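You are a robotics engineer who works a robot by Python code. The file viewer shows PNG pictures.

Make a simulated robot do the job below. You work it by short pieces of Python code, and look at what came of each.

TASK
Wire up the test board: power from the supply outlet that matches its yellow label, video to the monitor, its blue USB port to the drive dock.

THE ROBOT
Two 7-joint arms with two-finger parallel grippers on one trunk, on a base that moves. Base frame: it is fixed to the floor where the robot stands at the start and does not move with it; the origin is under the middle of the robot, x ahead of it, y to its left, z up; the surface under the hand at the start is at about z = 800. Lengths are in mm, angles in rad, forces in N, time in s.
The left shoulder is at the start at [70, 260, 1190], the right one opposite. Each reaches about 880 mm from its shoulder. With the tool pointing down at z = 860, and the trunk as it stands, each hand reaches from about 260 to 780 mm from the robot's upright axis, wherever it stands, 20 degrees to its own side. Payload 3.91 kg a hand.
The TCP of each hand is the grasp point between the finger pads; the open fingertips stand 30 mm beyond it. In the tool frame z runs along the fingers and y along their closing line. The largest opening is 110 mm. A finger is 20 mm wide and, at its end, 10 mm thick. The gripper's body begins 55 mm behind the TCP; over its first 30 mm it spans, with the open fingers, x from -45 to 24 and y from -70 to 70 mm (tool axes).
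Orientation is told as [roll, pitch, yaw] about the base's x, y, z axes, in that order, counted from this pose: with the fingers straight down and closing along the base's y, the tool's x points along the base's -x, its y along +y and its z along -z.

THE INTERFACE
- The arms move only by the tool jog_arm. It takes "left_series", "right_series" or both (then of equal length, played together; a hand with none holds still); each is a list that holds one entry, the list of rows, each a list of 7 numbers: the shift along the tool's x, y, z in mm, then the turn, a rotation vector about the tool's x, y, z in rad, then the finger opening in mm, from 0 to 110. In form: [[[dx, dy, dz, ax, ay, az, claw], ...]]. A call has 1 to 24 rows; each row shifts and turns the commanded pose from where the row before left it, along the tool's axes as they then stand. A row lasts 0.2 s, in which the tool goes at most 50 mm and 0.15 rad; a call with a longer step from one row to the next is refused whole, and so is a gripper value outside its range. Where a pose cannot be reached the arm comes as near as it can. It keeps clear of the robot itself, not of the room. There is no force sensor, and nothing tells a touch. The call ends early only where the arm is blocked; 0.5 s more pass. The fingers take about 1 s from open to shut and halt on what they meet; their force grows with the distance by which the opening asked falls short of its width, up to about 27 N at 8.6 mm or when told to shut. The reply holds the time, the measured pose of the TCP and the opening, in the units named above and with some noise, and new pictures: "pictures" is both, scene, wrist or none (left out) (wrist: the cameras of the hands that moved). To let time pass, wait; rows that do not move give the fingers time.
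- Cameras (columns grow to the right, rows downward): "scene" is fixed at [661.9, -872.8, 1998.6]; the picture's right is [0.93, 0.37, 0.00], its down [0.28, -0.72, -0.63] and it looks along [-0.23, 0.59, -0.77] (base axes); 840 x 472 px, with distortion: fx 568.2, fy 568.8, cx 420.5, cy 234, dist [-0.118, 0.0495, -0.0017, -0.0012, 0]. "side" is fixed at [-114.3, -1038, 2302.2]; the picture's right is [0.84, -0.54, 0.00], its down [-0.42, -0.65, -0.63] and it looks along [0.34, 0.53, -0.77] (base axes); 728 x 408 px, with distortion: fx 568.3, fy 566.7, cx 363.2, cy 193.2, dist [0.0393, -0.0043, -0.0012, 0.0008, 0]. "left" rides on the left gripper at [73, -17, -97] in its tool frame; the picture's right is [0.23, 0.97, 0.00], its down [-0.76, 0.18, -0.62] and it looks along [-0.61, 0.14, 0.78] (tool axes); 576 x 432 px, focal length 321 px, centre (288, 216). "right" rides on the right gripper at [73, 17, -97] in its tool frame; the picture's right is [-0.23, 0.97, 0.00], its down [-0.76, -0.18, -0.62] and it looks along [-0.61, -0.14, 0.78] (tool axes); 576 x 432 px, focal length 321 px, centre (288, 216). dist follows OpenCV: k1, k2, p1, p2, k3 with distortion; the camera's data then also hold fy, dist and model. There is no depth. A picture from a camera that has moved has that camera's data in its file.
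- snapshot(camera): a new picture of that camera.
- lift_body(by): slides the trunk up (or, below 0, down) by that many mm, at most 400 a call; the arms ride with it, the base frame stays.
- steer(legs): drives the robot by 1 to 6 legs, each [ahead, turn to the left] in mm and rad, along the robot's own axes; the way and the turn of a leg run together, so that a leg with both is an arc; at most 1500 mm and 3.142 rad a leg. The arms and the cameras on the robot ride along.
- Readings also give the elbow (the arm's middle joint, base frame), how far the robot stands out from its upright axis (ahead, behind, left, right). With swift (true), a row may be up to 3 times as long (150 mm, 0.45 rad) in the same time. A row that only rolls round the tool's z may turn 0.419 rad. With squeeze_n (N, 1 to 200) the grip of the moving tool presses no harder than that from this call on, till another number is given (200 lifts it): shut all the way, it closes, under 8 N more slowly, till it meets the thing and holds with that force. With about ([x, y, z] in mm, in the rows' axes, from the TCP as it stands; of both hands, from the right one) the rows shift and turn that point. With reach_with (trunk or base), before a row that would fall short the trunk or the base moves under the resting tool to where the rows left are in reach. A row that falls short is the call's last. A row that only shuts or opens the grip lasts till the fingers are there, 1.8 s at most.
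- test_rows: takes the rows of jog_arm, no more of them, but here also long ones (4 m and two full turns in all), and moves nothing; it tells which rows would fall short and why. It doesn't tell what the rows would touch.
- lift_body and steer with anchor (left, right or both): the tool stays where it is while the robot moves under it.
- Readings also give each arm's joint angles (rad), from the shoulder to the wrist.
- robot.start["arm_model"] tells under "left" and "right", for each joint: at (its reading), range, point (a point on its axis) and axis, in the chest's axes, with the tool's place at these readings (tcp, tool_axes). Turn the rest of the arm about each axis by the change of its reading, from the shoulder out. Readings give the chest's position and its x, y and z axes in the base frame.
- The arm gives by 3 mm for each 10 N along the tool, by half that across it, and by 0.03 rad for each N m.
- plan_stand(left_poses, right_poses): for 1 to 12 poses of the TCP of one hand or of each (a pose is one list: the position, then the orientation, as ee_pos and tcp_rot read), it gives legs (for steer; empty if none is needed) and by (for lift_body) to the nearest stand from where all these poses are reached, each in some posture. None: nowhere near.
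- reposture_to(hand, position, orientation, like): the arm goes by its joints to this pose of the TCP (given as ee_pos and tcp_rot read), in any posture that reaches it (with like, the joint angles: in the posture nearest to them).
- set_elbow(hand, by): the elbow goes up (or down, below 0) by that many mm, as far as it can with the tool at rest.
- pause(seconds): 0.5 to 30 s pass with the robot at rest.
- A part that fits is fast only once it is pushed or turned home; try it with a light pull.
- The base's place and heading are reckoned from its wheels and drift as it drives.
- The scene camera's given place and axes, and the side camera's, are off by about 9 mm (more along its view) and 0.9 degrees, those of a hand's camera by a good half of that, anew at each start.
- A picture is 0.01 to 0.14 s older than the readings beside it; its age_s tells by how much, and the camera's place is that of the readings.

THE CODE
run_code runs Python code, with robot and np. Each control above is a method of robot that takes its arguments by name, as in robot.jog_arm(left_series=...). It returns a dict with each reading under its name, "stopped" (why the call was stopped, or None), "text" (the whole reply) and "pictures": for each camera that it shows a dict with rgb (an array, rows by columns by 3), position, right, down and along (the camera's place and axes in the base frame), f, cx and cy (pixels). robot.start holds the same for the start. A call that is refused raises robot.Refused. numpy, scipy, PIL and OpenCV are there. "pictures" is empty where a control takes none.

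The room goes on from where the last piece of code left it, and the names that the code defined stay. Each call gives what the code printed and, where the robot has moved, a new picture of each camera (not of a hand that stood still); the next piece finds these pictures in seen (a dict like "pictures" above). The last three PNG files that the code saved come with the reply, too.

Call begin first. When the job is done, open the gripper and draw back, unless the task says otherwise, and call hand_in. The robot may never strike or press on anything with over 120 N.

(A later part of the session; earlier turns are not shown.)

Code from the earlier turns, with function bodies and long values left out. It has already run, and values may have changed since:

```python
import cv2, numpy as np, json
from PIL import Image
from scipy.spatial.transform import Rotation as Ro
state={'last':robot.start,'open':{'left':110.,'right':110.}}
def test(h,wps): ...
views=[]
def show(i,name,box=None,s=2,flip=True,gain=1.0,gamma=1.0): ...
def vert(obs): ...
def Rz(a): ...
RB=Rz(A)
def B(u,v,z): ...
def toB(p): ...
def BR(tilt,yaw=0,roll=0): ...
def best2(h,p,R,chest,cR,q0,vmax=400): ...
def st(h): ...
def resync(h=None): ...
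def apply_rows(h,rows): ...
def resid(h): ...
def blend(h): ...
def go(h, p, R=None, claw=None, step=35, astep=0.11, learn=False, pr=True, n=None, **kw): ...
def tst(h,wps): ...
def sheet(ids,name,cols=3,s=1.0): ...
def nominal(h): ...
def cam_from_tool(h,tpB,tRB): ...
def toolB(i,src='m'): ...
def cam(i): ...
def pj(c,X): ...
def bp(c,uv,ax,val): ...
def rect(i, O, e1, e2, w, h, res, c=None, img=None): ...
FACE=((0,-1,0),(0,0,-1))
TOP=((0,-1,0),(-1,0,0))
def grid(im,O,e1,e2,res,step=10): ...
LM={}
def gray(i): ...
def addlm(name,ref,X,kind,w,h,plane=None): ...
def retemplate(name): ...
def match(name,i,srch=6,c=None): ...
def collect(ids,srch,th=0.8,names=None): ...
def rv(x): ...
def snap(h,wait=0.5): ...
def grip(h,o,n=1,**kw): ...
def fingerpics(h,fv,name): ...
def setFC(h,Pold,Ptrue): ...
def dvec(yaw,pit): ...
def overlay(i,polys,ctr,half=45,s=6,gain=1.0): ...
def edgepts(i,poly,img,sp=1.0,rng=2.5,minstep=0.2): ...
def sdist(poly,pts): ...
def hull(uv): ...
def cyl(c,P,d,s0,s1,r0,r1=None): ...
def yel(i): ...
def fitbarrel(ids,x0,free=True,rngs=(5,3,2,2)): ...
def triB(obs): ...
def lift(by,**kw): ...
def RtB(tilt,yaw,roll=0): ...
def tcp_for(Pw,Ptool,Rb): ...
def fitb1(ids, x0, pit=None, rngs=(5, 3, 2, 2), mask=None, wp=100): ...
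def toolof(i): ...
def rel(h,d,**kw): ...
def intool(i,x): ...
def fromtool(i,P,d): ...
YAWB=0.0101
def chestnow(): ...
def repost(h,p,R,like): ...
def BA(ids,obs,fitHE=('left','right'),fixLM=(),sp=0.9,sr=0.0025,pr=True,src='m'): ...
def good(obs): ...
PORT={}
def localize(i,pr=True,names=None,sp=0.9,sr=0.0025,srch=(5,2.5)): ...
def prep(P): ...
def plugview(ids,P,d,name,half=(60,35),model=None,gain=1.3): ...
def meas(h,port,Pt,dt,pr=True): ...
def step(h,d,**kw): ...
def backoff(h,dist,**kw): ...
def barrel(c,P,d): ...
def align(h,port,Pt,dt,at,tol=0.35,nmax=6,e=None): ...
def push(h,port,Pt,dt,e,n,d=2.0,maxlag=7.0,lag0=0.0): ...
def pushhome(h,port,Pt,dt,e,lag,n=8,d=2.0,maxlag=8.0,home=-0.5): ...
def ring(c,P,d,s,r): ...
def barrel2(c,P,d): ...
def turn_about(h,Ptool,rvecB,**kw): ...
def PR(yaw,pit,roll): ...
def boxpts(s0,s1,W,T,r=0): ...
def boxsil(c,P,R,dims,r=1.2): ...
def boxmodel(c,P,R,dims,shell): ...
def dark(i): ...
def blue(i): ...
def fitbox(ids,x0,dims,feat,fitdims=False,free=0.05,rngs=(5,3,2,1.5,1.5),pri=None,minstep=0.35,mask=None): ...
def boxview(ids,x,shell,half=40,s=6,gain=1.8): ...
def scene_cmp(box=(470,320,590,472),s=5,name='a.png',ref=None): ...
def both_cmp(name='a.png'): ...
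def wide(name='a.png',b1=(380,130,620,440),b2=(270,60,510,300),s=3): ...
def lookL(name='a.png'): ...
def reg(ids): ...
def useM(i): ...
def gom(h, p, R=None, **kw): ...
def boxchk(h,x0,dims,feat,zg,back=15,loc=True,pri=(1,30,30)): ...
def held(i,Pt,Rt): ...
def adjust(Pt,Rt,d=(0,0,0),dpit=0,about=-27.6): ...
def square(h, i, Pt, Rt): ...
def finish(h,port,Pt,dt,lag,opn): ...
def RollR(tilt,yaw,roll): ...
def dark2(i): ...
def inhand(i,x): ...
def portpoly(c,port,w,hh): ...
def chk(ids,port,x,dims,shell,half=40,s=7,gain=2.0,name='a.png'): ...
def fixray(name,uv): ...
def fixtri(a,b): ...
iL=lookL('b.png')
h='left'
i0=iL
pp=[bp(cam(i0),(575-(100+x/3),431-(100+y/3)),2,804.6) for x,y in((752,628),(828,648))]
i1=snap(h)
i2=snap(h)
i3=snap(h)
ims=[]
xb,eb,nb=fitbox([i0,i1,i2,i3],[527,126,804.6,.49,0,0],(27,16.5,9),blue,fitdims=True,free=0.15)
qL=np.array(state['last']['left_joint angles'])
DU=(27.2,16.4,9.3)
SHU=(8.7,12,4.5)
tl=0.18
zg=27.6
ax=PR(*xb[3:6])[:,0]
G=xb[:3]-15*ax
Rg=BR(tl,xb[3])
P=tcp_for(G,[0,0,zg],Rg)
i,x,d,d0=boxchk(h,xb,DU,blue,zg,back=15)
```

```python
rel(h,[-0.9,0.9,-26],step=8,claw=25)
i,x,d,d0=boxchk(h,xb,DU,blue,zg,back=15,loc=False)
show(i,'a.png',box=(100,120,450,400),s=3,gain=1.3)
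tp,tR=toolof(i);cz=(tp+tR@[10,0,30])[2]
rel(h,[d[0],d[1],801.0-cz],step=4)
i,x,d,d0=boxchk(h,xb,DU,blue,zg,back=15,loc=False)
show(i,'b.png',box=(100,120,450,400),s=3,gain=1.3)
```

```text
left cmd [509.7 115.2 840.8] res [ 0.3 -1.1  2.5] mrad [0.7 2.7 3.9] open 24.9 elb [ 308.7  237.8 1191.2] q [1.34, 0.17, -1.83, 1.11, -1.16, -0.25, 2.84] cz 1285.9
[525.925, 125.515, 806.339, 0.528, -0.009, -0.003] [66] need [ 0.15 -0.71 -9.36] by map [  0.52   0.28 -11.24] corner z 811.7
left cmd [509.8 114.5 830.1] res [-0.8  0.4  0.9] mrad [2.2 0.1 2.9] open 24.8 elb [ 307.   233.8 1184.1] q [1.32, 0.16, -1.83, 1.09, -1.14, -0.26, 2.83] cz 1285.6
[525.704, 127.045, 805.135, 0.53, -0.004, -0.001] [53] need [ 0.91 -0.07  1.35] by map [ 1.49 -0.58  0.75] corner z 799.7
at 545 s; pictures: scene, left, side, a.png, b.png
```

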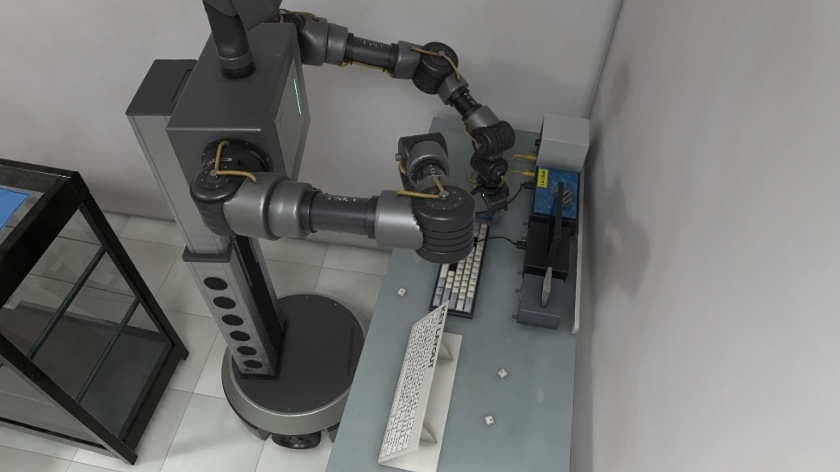

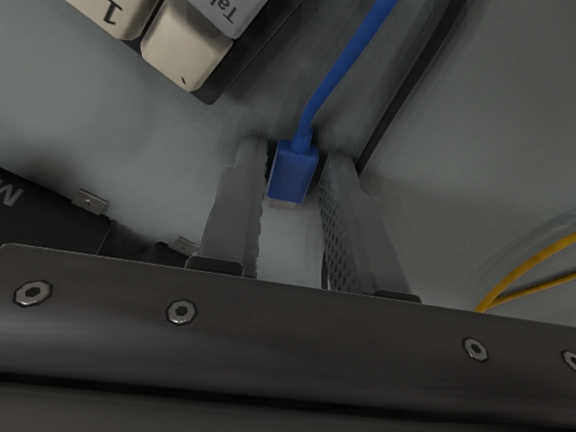

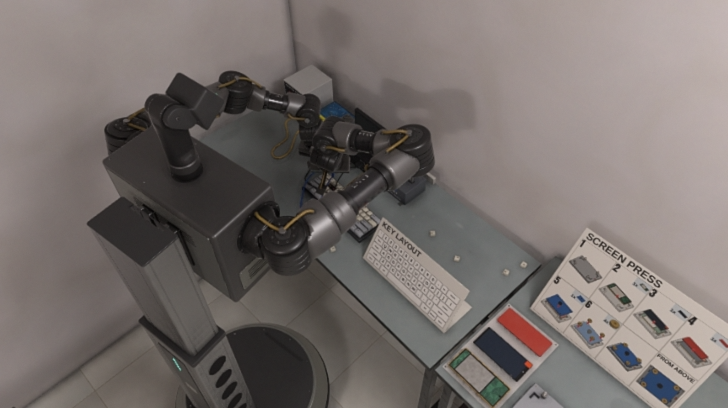

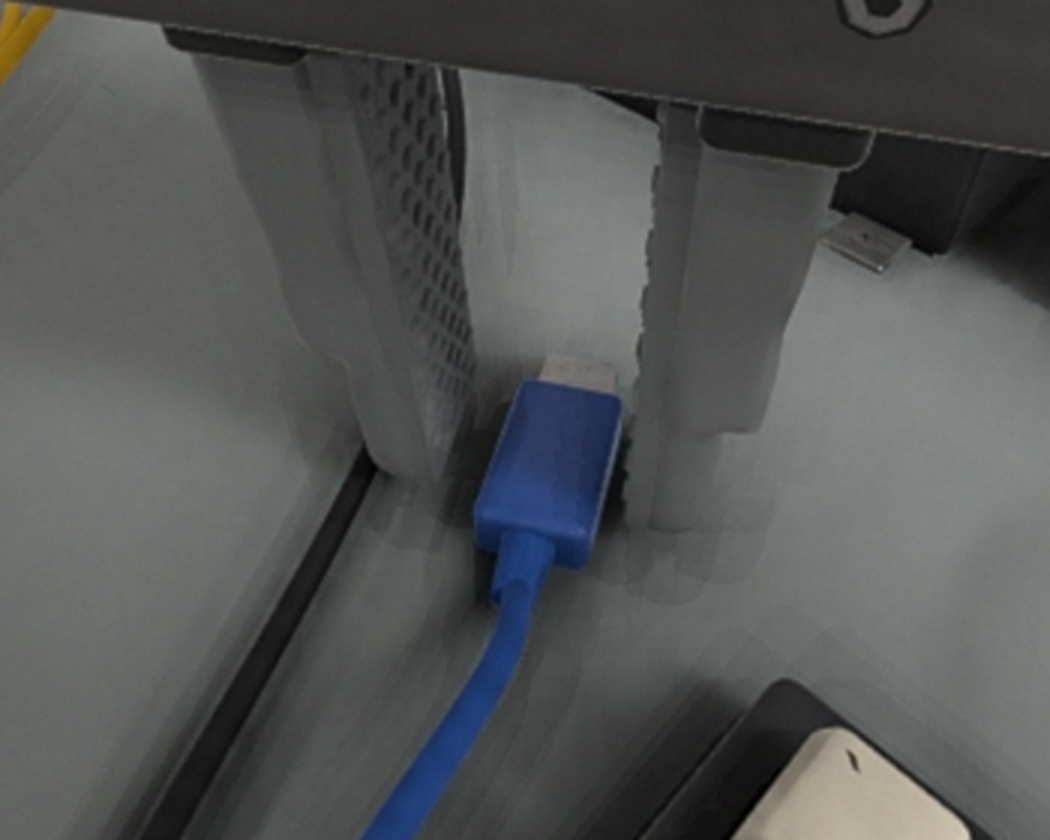

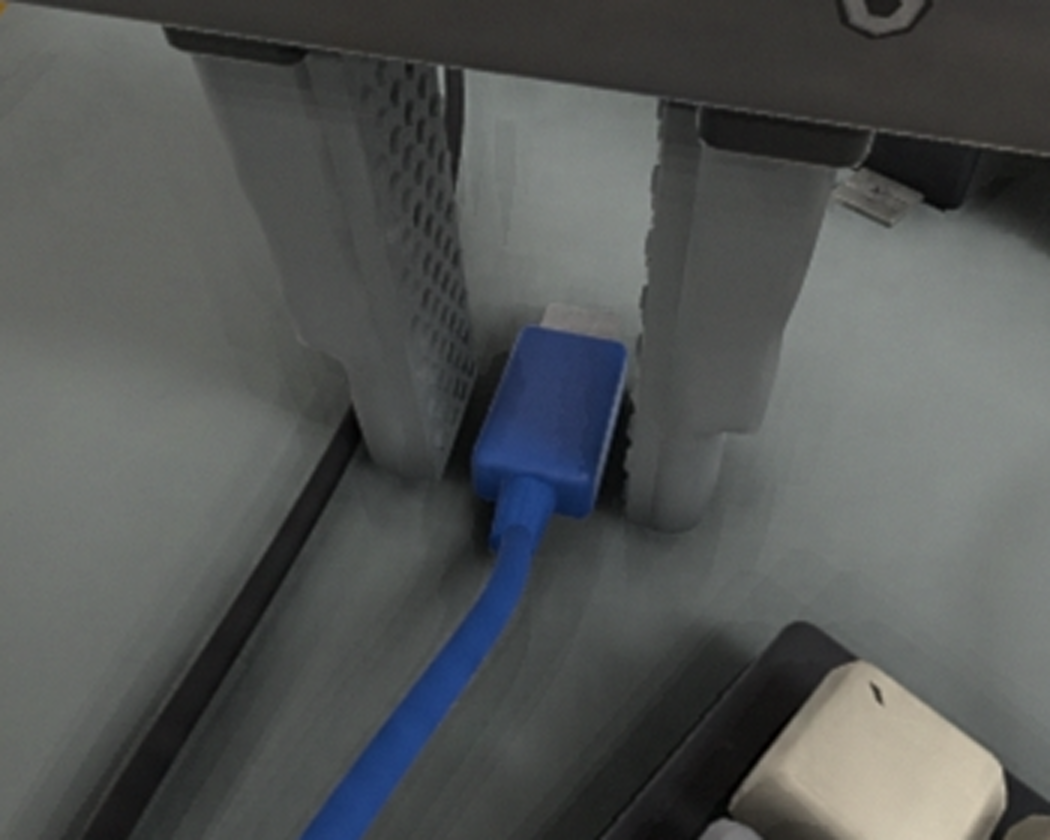

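```python
grip(h,19);grip(h,0)
i=snap(h);ig=i
x,e_,n=fitbox([i],np.r_[xb[:2],804.6,xb[3],0,0],DU,blue,pri=(30,10,30),rngs=(4,3,2,1.5));print(x[:6],n)
Pt,Rt=inhand(i,x)
a=boxview([i],x,SHU,half=50,s=6,gain=1.4)
rel(h,[0,0,42],step=8)
i=snap(h);localize(i)
b=boxview([i],np.r_[held(i,Pt,Rt),DU],SHU,half=50,s=6,gain=1.4)
Image.fromarray(np.hstack([a,b])).save('a.png')
```

```text
left opening 19.2
left opening 15.6
[524.7 125.6 806.8   0.5   0.   -0. ] [17]
in tool [-14.6  -1.   27.3] tilt 0.181 yaw err -0.002
left cmd [509.8 114.5 872.1] res [0.7 0.  0.9] mrad [-1.8  1.2  1.3] open 15.6 elb [ 307.8  246.5 1209.5] q [1.38, 0.19, -1.78, 1.17, -1.23, -0.25, 2.88] cz 1285.6
no landmarks
at 549 s; pictures: scene, left, side, a.png
```

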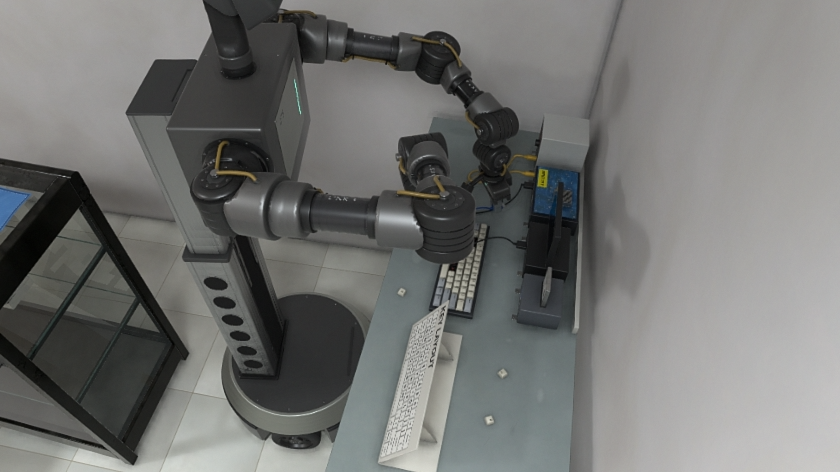

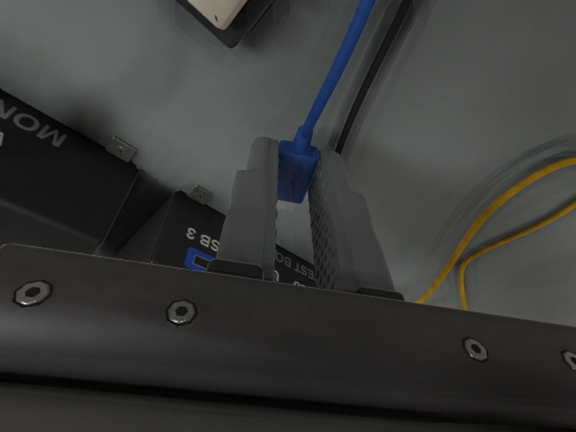

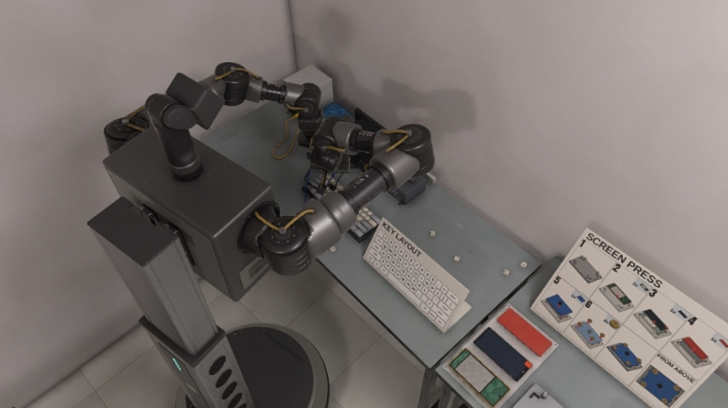

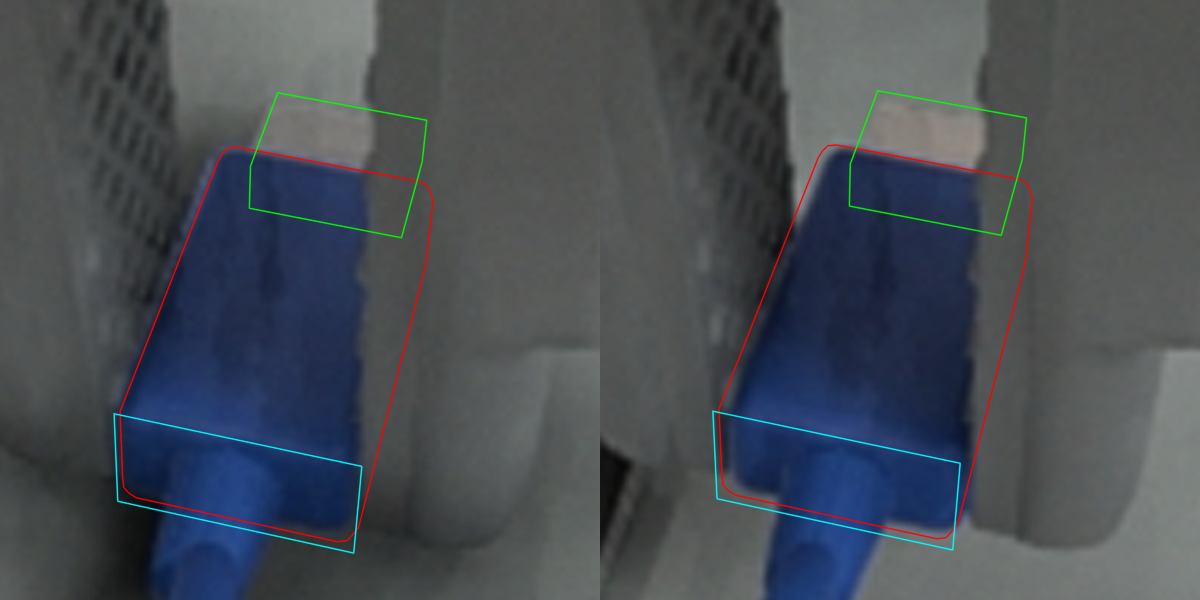

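```python
for j in (ig-1,ig):
    tp,tR=toolof(j);print(j,tp,(tp+tR@[10,0,30])[2],Ro.from_matrix(tR.T@PR(xb[3],0,0)).as_rotvec())
    print('   map plug in tool',tR.T@(np.r_[xb[:2],804.8]-tp))
x,e_,n=fitbox([ig-1],np.r_[xb[:2],804.6,xb[3],0,0],DU,blue,pri=(30,30,30),rngs=(4,3,2,1.5),minstep=.2);print(x[:6],n);inhand(ig-1,x)
def blue2(i):
    im=cv2.GaussianBlur(views[i]['rgb'].astype(np.float32),(0,0),0.5);return (im[...,2]-im[...,0])/40
for j in (ig,i):
    x0=held(j,np.array([-15.5,0,28.5]),Rt)
    x,e_,n=fitbox([j],x0,DU,blue2,pri=(100,30,100),rngs=(3,2,1.5),minstep=.3);print(x[:6],n);inhand(j,x)
ims=[boxview([j],np.r_[held(j,np.array([-15.5,0,28.5]),Rt),DU],SHU,half=50,s=6,gain=1.6) for j in (ig,i)]
Image.fromarray(np.hstack(ims)).save('a.png')
```

```text
217 [507.6 117.  831. ] 799.6899415859194 [ 0. -3. -0.]
   map plug in tool [-15.9  -1.3  29.5]
218 [507.5 116.7 831. ] 799.6899415859194 [ 0. -3. -0.]
   map plug in tool [-16.1  -1.1  29.6]
[525.6 126.9 805.3   0.5  -0.   -0. ] [167]
in tool [-15.6  -0.5  29. ] tilt 0.191 yaw err 0.003
[527.  128.7 803.5   0.5   0.1   0. ] [120]
in tool [-17.6   0.5  31.2] tilt 0.127 yaw err 0.003
[528.6 128.3 845.3   0.5   0.   -0. ] [119]
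in tool [-17.5   0.4  31.3] tilt 0.144 yaw err -0.000
at 549 s; pictures: a.png
```

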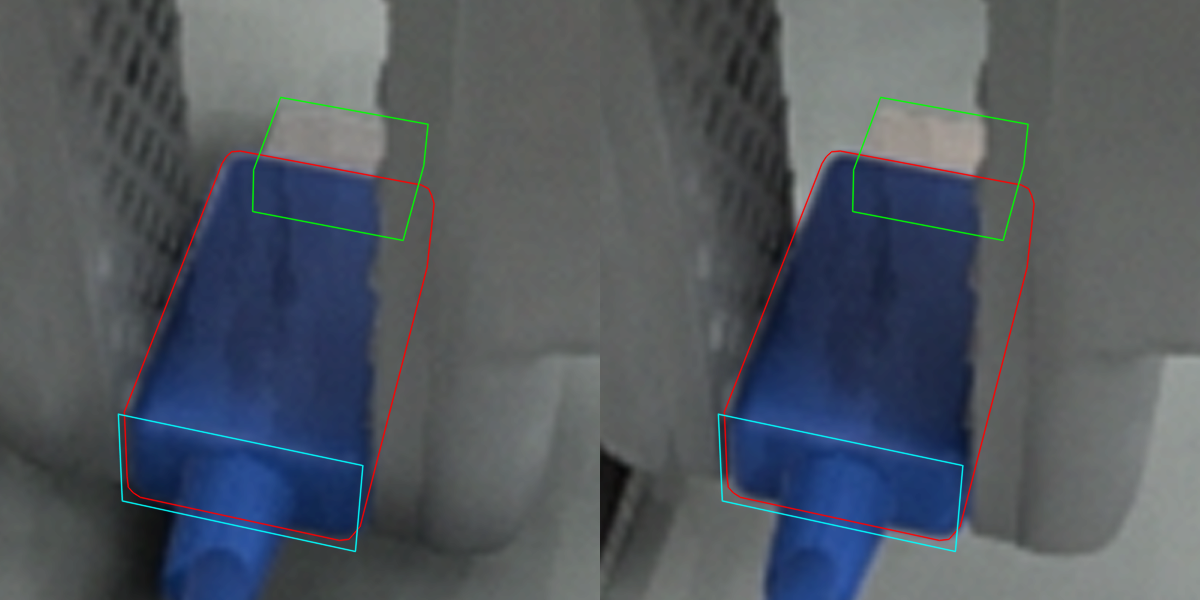

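```python
DU=(27,16,9)
tl=0.184;a_=np.array([-np.cos(tl),0,np.sin(tl)]);y_=np.array([0,1.,0]);Rt=np.c_[a_,y_,np.cross(a_,y_)];Pt=np.array([-16.1,0,29.4]);dt=Rt[:,0]
RI=RB@Rz(YAWB)@Rt.T
P=tcp_for(PORT['pu3']-Rz(YAWB)@[28,0,0],Pt,RI);print(P)
gom(h,P+[-25,0,3],RI,step=10,astep=.05);gom(h,P,RI,step=8)
i,e=meas(h,'pu3',Pt,dt)
chk([i],'pu3',held(i,Pt,Rt),DU,SHU,half=50,s=6,gain=1.6)
qR=np.array(state['last']['right_joint angles'])
for p,R in[((520,-70,930),BR(.55,1.3)),((520,-60,930),BR(.55,1.0)),((500,-50,940),BR(.5,.9))]: print(best2('right',B(*p),R,*chestnow(),qR))
```

```text
[561.2 133.2 870.5]
left cmd [537.8 130.8 873.5] res [ 0.8  0.9 -0.7] mrad [ 2.  -2.   0.4] open 15.6 elb [ 311.9  256.7 1220.9] q [1.43, 0.21, -1.9, 1.1, -1.05, -0.09, 2.29] cz 1285.6
left cmd [562.8 130.7 870.5] res [ 0.3 -0.3 -0.3] mrad [ 2.  -1.   2.4] open 15.6 elb [ 315.8  228.2 1216.1] q [1.42, 0.13, -1.92, 0.91, -1.04, -0.01, 2.21] cz 1285.6
 loc 220 left ['tTE', 'tM1'] maxerr 0.03 d [ 0.7 -0.7  0.2] [-0.  -0.4 -1. ]
  shoulder-port [-26.79  -0.78   0.29] yaw 0.001 pit 0.003 nLM 2 meas-cmd [ 0.41 -0.18  0.06]
(array([ 1.4,  0.4, -1.7,  1.6, -0.8, -0.2,  1.5]), np.float64(0.0001811107377462778), np.float64(0.6752564688878655), 5, array([ 428.9, -425.5, 1212.2]))
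(array([ 1.4,  0.4, -1.7,  1.6, -0.9, -0.4,  1.9]), np.float64(3.648740795081173e-05), np.float64(0.6156598972840266), 5, array([ 429.1, -408.9, 1204.9]))
(array([ 1.4,  0.3, -1.8,  1.7, -0.9, -0.5,  2.1]), np.float64(4.2796717856123586e-05), np.float64(0.5268303337645845), 5, array([ 434.6, -380.6, 1228.3]))
at 553 s; pictures: scene, left, side, a.png
```

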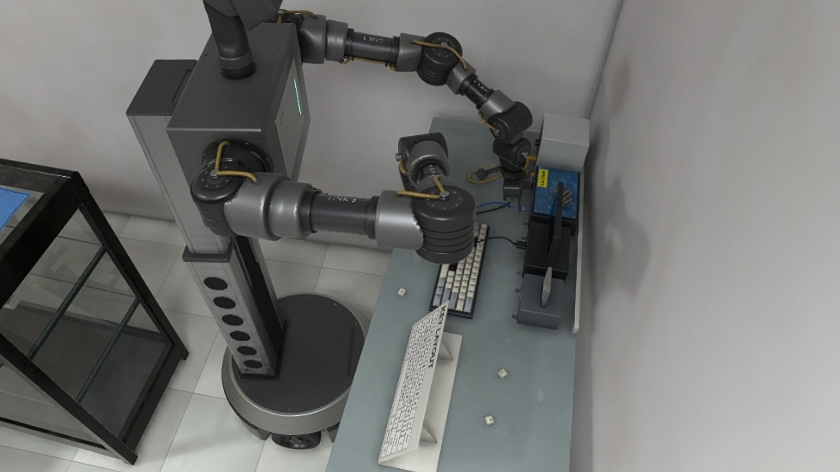

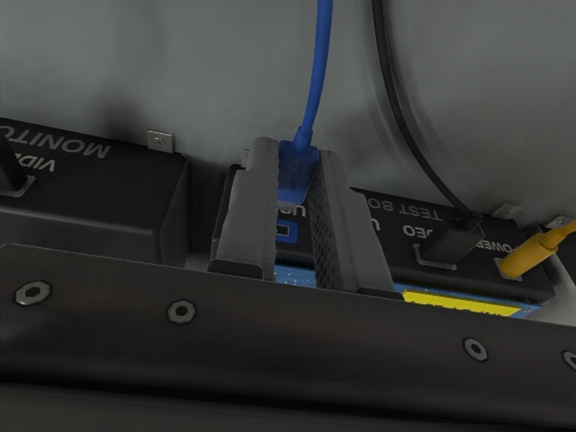

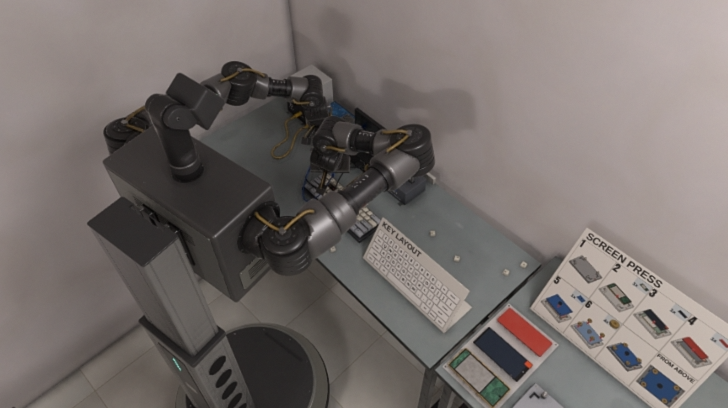

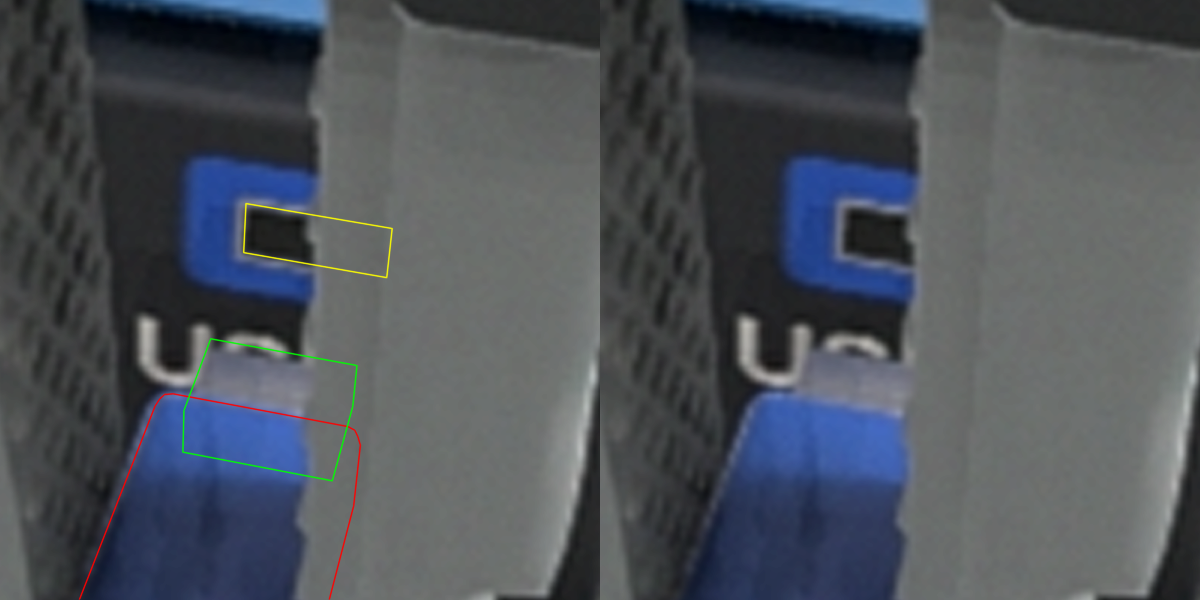

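```python
SHU=(8.1,12,4.5)
gom('right',(470,-70,980),BR(.55,1.0),step=10);gom('right',(530,-55,930),BR(.6,1.05),step=8)
iR=snap('right');localize(iR,srch=(6,2.5));iL=snap('left');localize(iL)
chk([iL,iR],'pu3',held(iL,Pt,Rt),DU,SHU,half=30,s=9,gain=1.8)
```

```text
right cmd [470.8 -72.  980. ] res [-1.   0.1  2.2] mrad [ 6.5  0.8 -0.3] open 9.2 elb [ 436.3 -416.6 1266.3] q [1.53, 0.38, -1.8, 1.9, -0.9, -0.45, 2.16] cz 1285.3
right cmd [530.8 -57.3 930. ] res [0.4 1.3 0.5] mrad [ 8.2 -3.8  3.7] open 9.2 elb [ 431.5 -410.5 1223.3] q [1.4, 0.36, -1.82, 1.59, -0.66, -0.35, 1.79] cz 1292.9
 loc 221 right ['pu2', 'tM2', 'tMR'] maxerr 0.03 d [-0.4 -0.1 -0.1] [0.2 0.4 0.4]
 loc 222 left ['tTE', 'tM1'] maxerr 0.03 d [ 0.7 -0.7  0.2] [-0.  -0.4 -1. ]
at 559 s; pictures: scene, right, side, a.png
```

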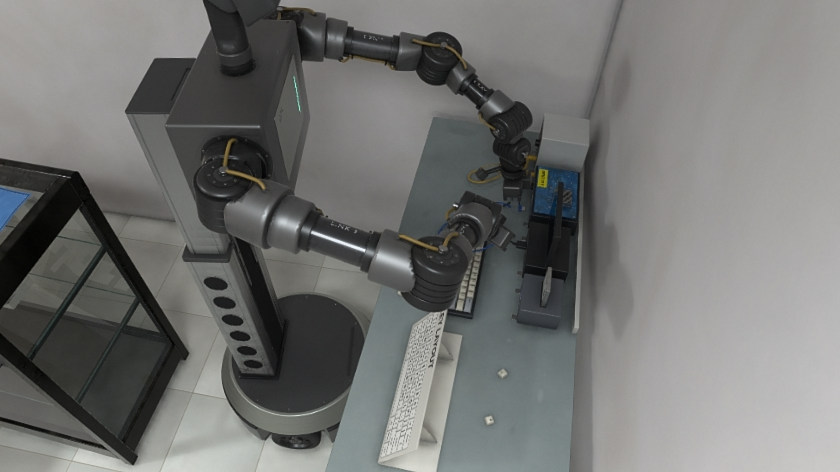

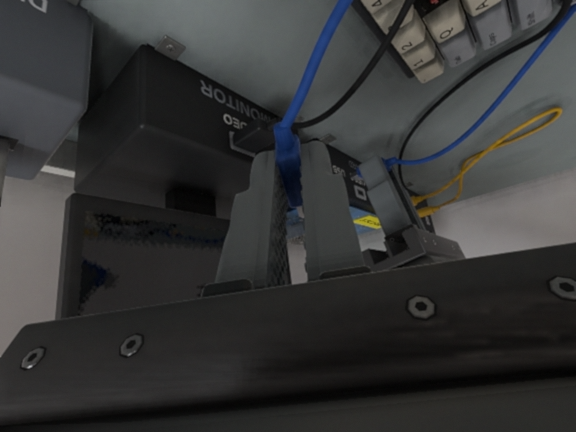

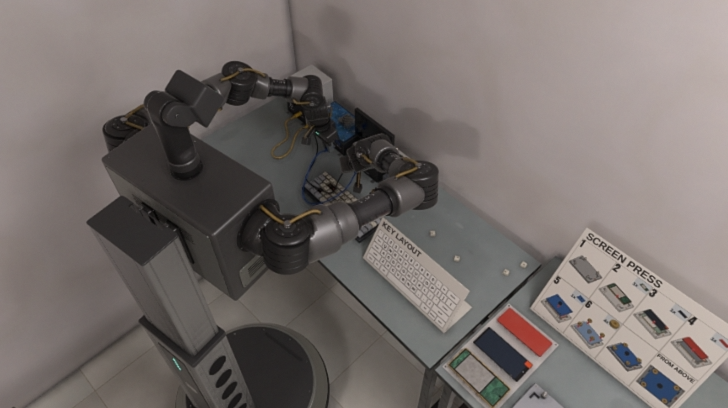

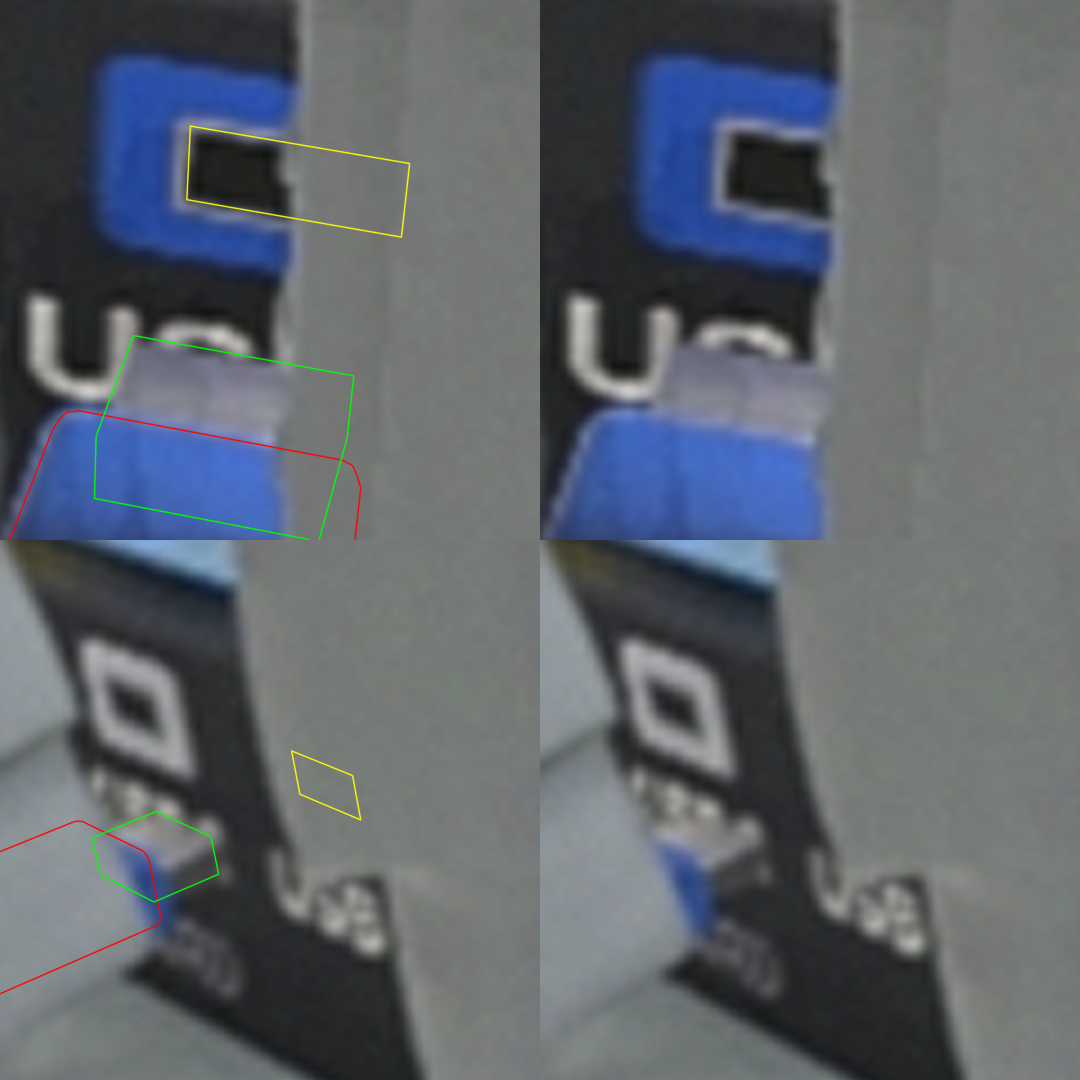

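```python
addlm('pu3L',11,LM['pu3']['X']+Rz(YAWB)@np.array([0,8,2.0]),FACE,12,14)
addlm('tEO',11,LM['tVI']['X']+Rz(YAWB)@np.array([0,-11,-1]),FACE,12,10)
addlm('tMO',34,LM['tM1']['X']+Rz(YAWB)@np.array([0,7,0]),FACE,20,14)
for n in ['pu3L','tEO','tMO']: print(n,match(n,iL,3))
gom('right',(535,-40,925),BR(.62,0.85),step=8)
e=align(h,'pu3',Pt,dt,-15,tol=.8)
iR=snap('right');localize(iR,srch=(6,2.5));iL=snap('left');localize(iL)
chk([iL,iR],'pu3',held(iL,Pt,Rt),DU,SHU,half=30,s=9,gain=1.8)
```

```text
pu3L (array([289.7, 234.1]), 0.97361820936203)
tEO (array([409.8, 228. ]), 0.9586017727851868)
tMO (array([ 90.9, 148.8]), 0.9832830429077148)
right cmd [535.9 -42.3 925. ] res [0.6 1.5 0.7] mrad [ 2.8 -1.4 -0.3] open 9.2 elb [ 428.1 -387.9 1208.3] q [1.37, 0.3, -1.79, 1.57, -0.72, -0.51, 1.99] cz 1292.9
  shoulder-port [-26.78  -0.59   0.34] yaw 0.001 pit 0.003 nLM 5 meas-cmd [ 0.33 -0.06  0.06]
  shoulder-port [-14.98  -0.05  -0.12] yaw 0.001 pit 0.003 nLM 5 meas-cmd [ 0.11 -0.72 -0.6 ]
 loc 225 right ['tM2', 'tMR'] maxerr 0.05 d [ 0.4 -0.8 -0.1] [-0.5 -0.2 -0.8]
 loc 226 left ['tTE', 'tM1', 'pu3L', 'tEO', 'tMO'] maxerr 0.11 d [1.1 0.  0.7] [-0.4 -0.1 -1.5]
at 563 s; pictures: scene, right, left, side, a.png
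```

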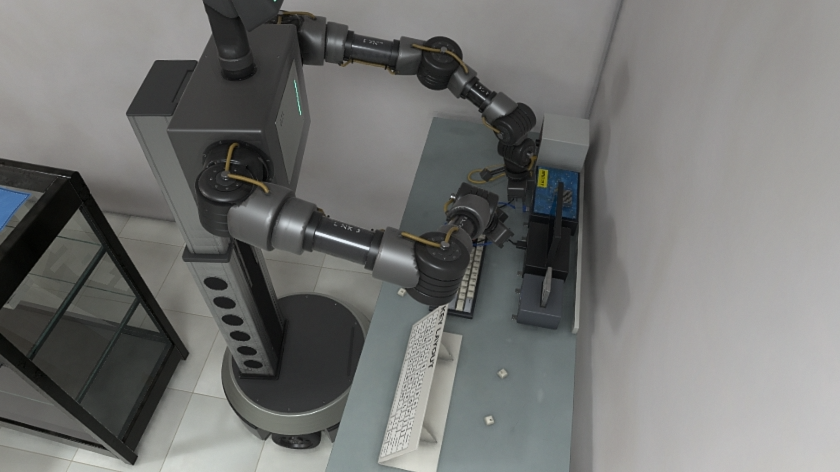

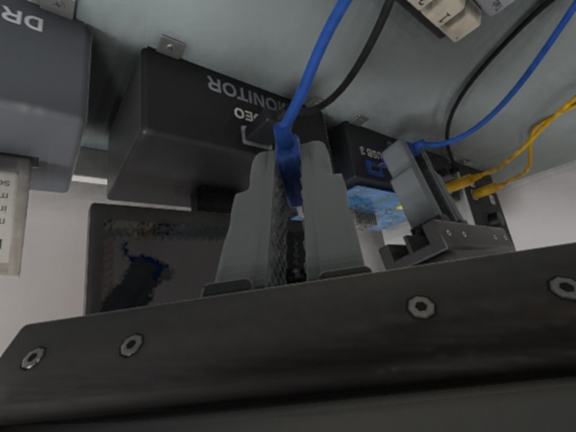

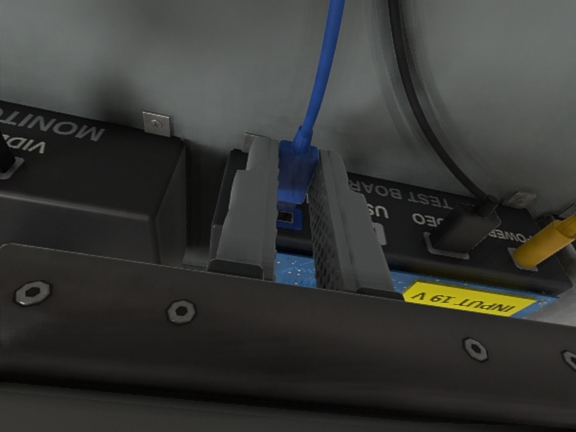

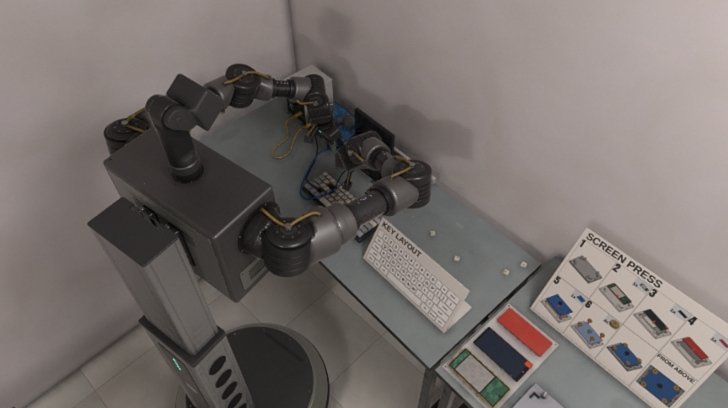

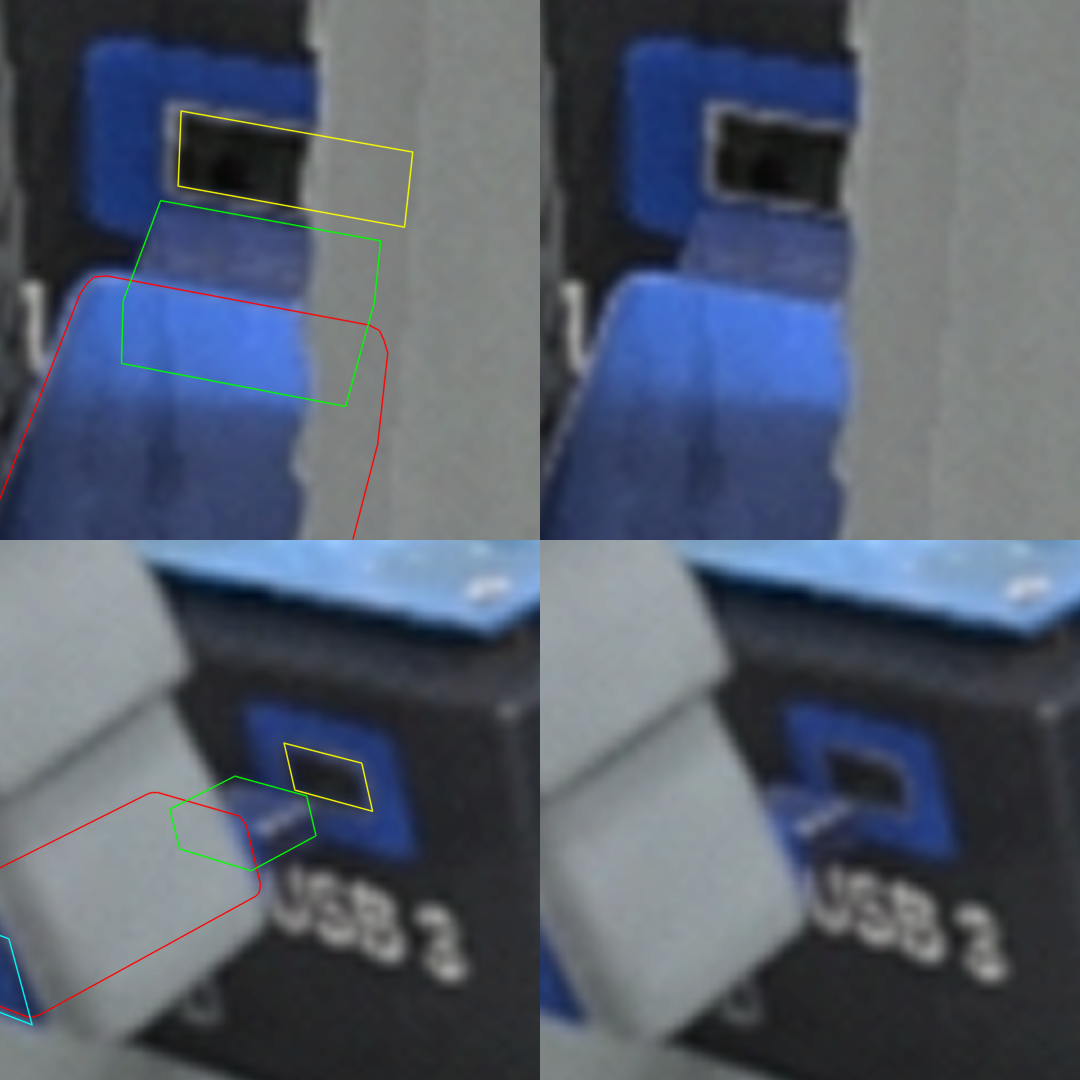

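```python
e=align(h,'pu3',Pt,dt,-10.6,e=e,tol=.3)
for k in range(2):
    step(h,[1.5,-0.6*e[1],-0.6*e[2]],step=2);i,e=meas(h,'pu3',Pt,dt,False)
i,e,lag=push(h,'pu3',Pt,dt,e,3,maxlag=3.5)
iR=snap('right');localize(iR)
chk([i,iR],'pu3',held(i,Pt,Rt),DU,SHU,half=30,s=9,gain=1.8)
```

```text
shoulder-port [-10.59  -0.08  -0.42] yaw -0.000 pit -0.000 nLM 5 meas-cmd [ 0.46 -0.98  0.08]
  shoulder-port [-10.63  -0.06  -0.36] yaw 0.001 pit 0.001 nLM 5 meas-cmd [ 0.5  -0.84 -0.22]
  shoulder-port [-10.4    0.02   0.4 ] yaw 0.001 pit 0.001 nLM 5 meas-cmd [ 1.8  -0.9   0.43]
  shoulder-port [-10.4    1.01   0.12] yaw 0.001 pit 0.002 nLM 5 meas-cmd [ 0.67  0.04 -0.89]
  shoulder-port [-10.03  -0.09   0.41] yaw 0.001 pit 0.002 nLM 5 meas-cmd [ 2.84 -0.4   0.69]
  shoulder-port [-11.12   0.85  -0.96] yaw -0.001 pit 0.001 nLM 4 meas-cmd [ 0.36  1.74 -0.42]
  shoulder-port [-9.7   0.    0.46] yaw 0.000 pit 0.002 nLM 5 meas-cmd [ 1.39 -0.21  0.71]
  shoulder-port [-9.01  0.07  0.37] yaw -0.000 pit 0.004 nLM 5 meas-cmd [-0.63  0.28  0.18]
  shoulder-port [-7.62  0.24  0.49] yaw -0.002 pit -0.002 nLM 5 meas-cmd [0.23 1.62 0.78]
    lag 0.6
  shoulder-port [-7.28  0.08  0.47] yaw 0.001 pit -0.002 nLM 6 meas-cmd [-1.41  1.34  0.68]
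    lag 2.3
  shoulder-port [-5.78 -0.07  0.54] yaw 0.001 pit -0.008 nLM 6 meas-cmd [-1.87  0.87  0.38]
    lag 2.8
 loc 238 right ['tM2', 'tMR'] maxerr 0.09 d [ 0.7 -0.5  0.1] [-0.5 -0.7 -0.6]
at 574 s; pictures: scene, left, side, a.png
```

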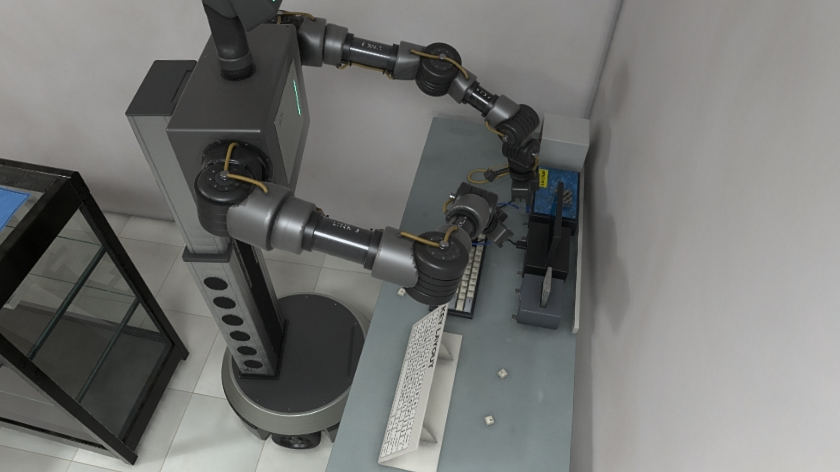

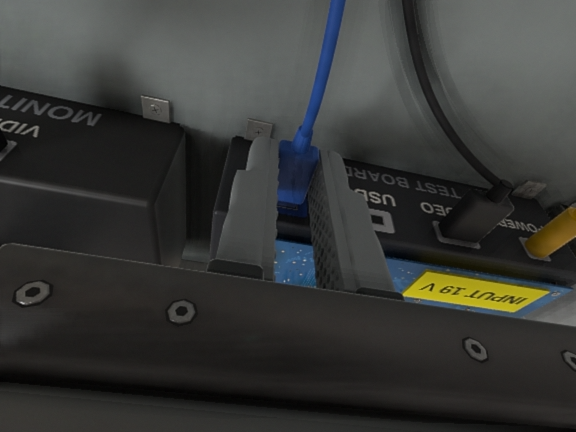

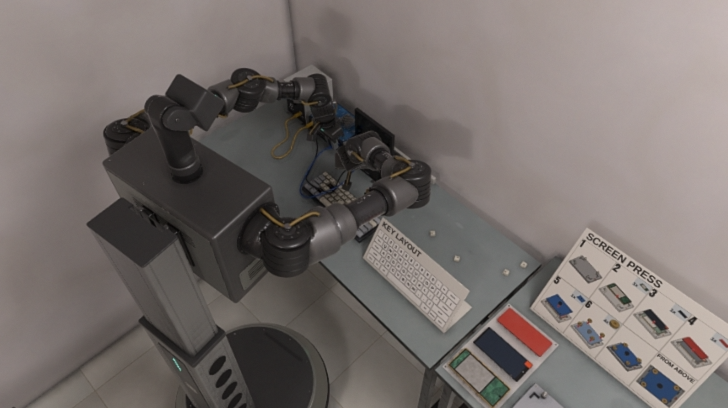

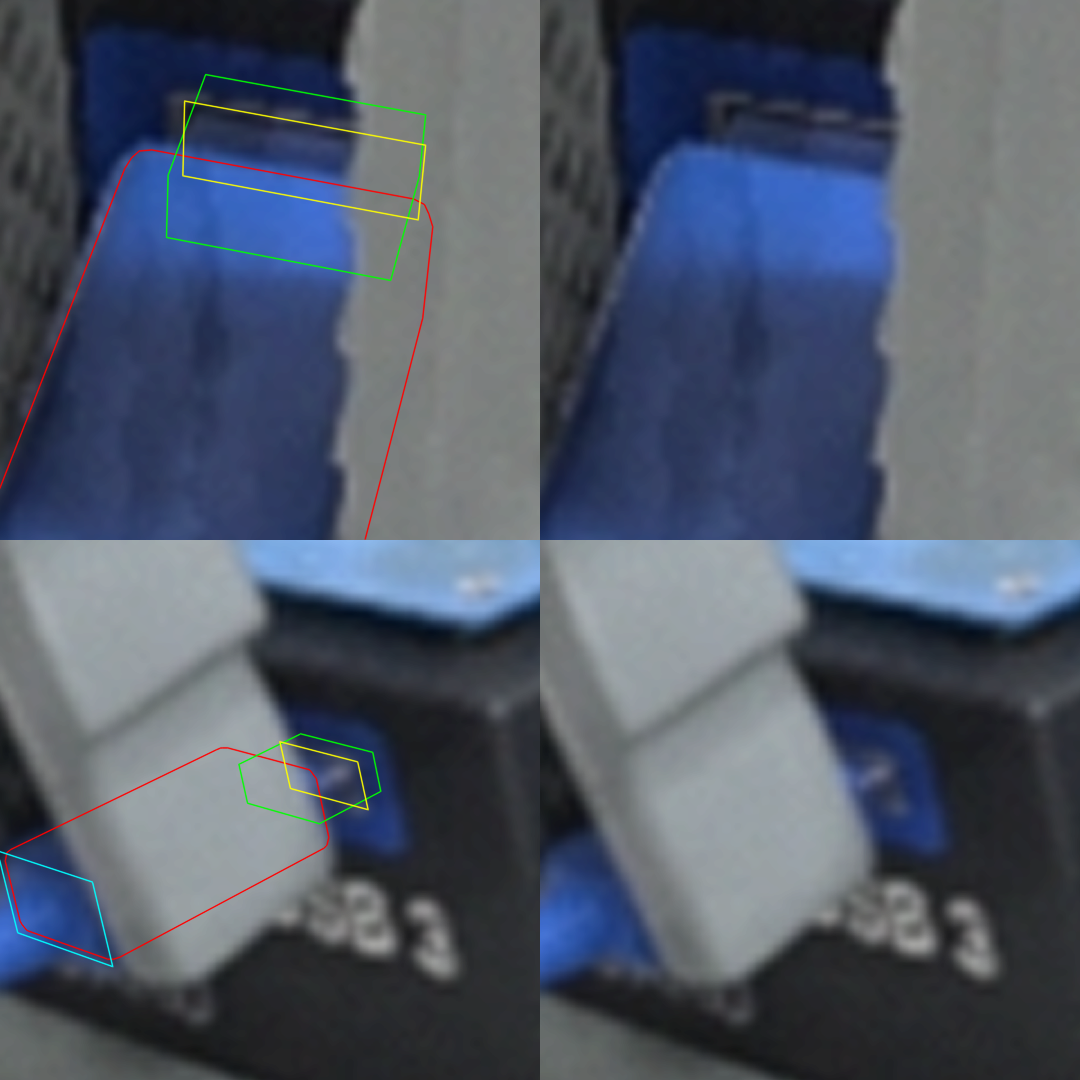

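```python
i,e,lag=pushhome(h,'pu3',Pt,dt,e,lag,maxlag=8.5,home=-1.2)
iR=snap('right');localize(iR)
chk([i,iR],'pu3',held(i,Pt,Rt),DU,SHU,half=36,s=7,gain=1.8)
```

```text
shoulder-port [-5.16 -0.18  0.54] yaw 0.002 pit -0.008 nLM 6 meas-cmd [-3.75  0.33  0.88]
    lag 4.1
  shoulder-port [-2.82 -0.21  0.56] yaw 0.002 pit -0.009 nLM 7 meas-cmd [-3.24  0.2   1.68]
    lag 3.8
  shoulder-port [-0.74 -0.14  0.55] yaw 0.000 pit -0.011 nLM 6 meas-cmd [-2.54  0.55  0.38]
    lag 3.7
  shoulder-port [-0.7  -0.05  0.59] yaw -0.001 pit -0.016 nLM 6 meas-cmd [-4.33  0.61  0.58]
    lag 5.7
 loc 243 right ['tM2', 'tMR'] maxerr 0.02 d [ 0.2 -0.3  0.2] [-0.1 -0.3 -0.2]
at 579 s; pictures: scene, left, side, a.png
```

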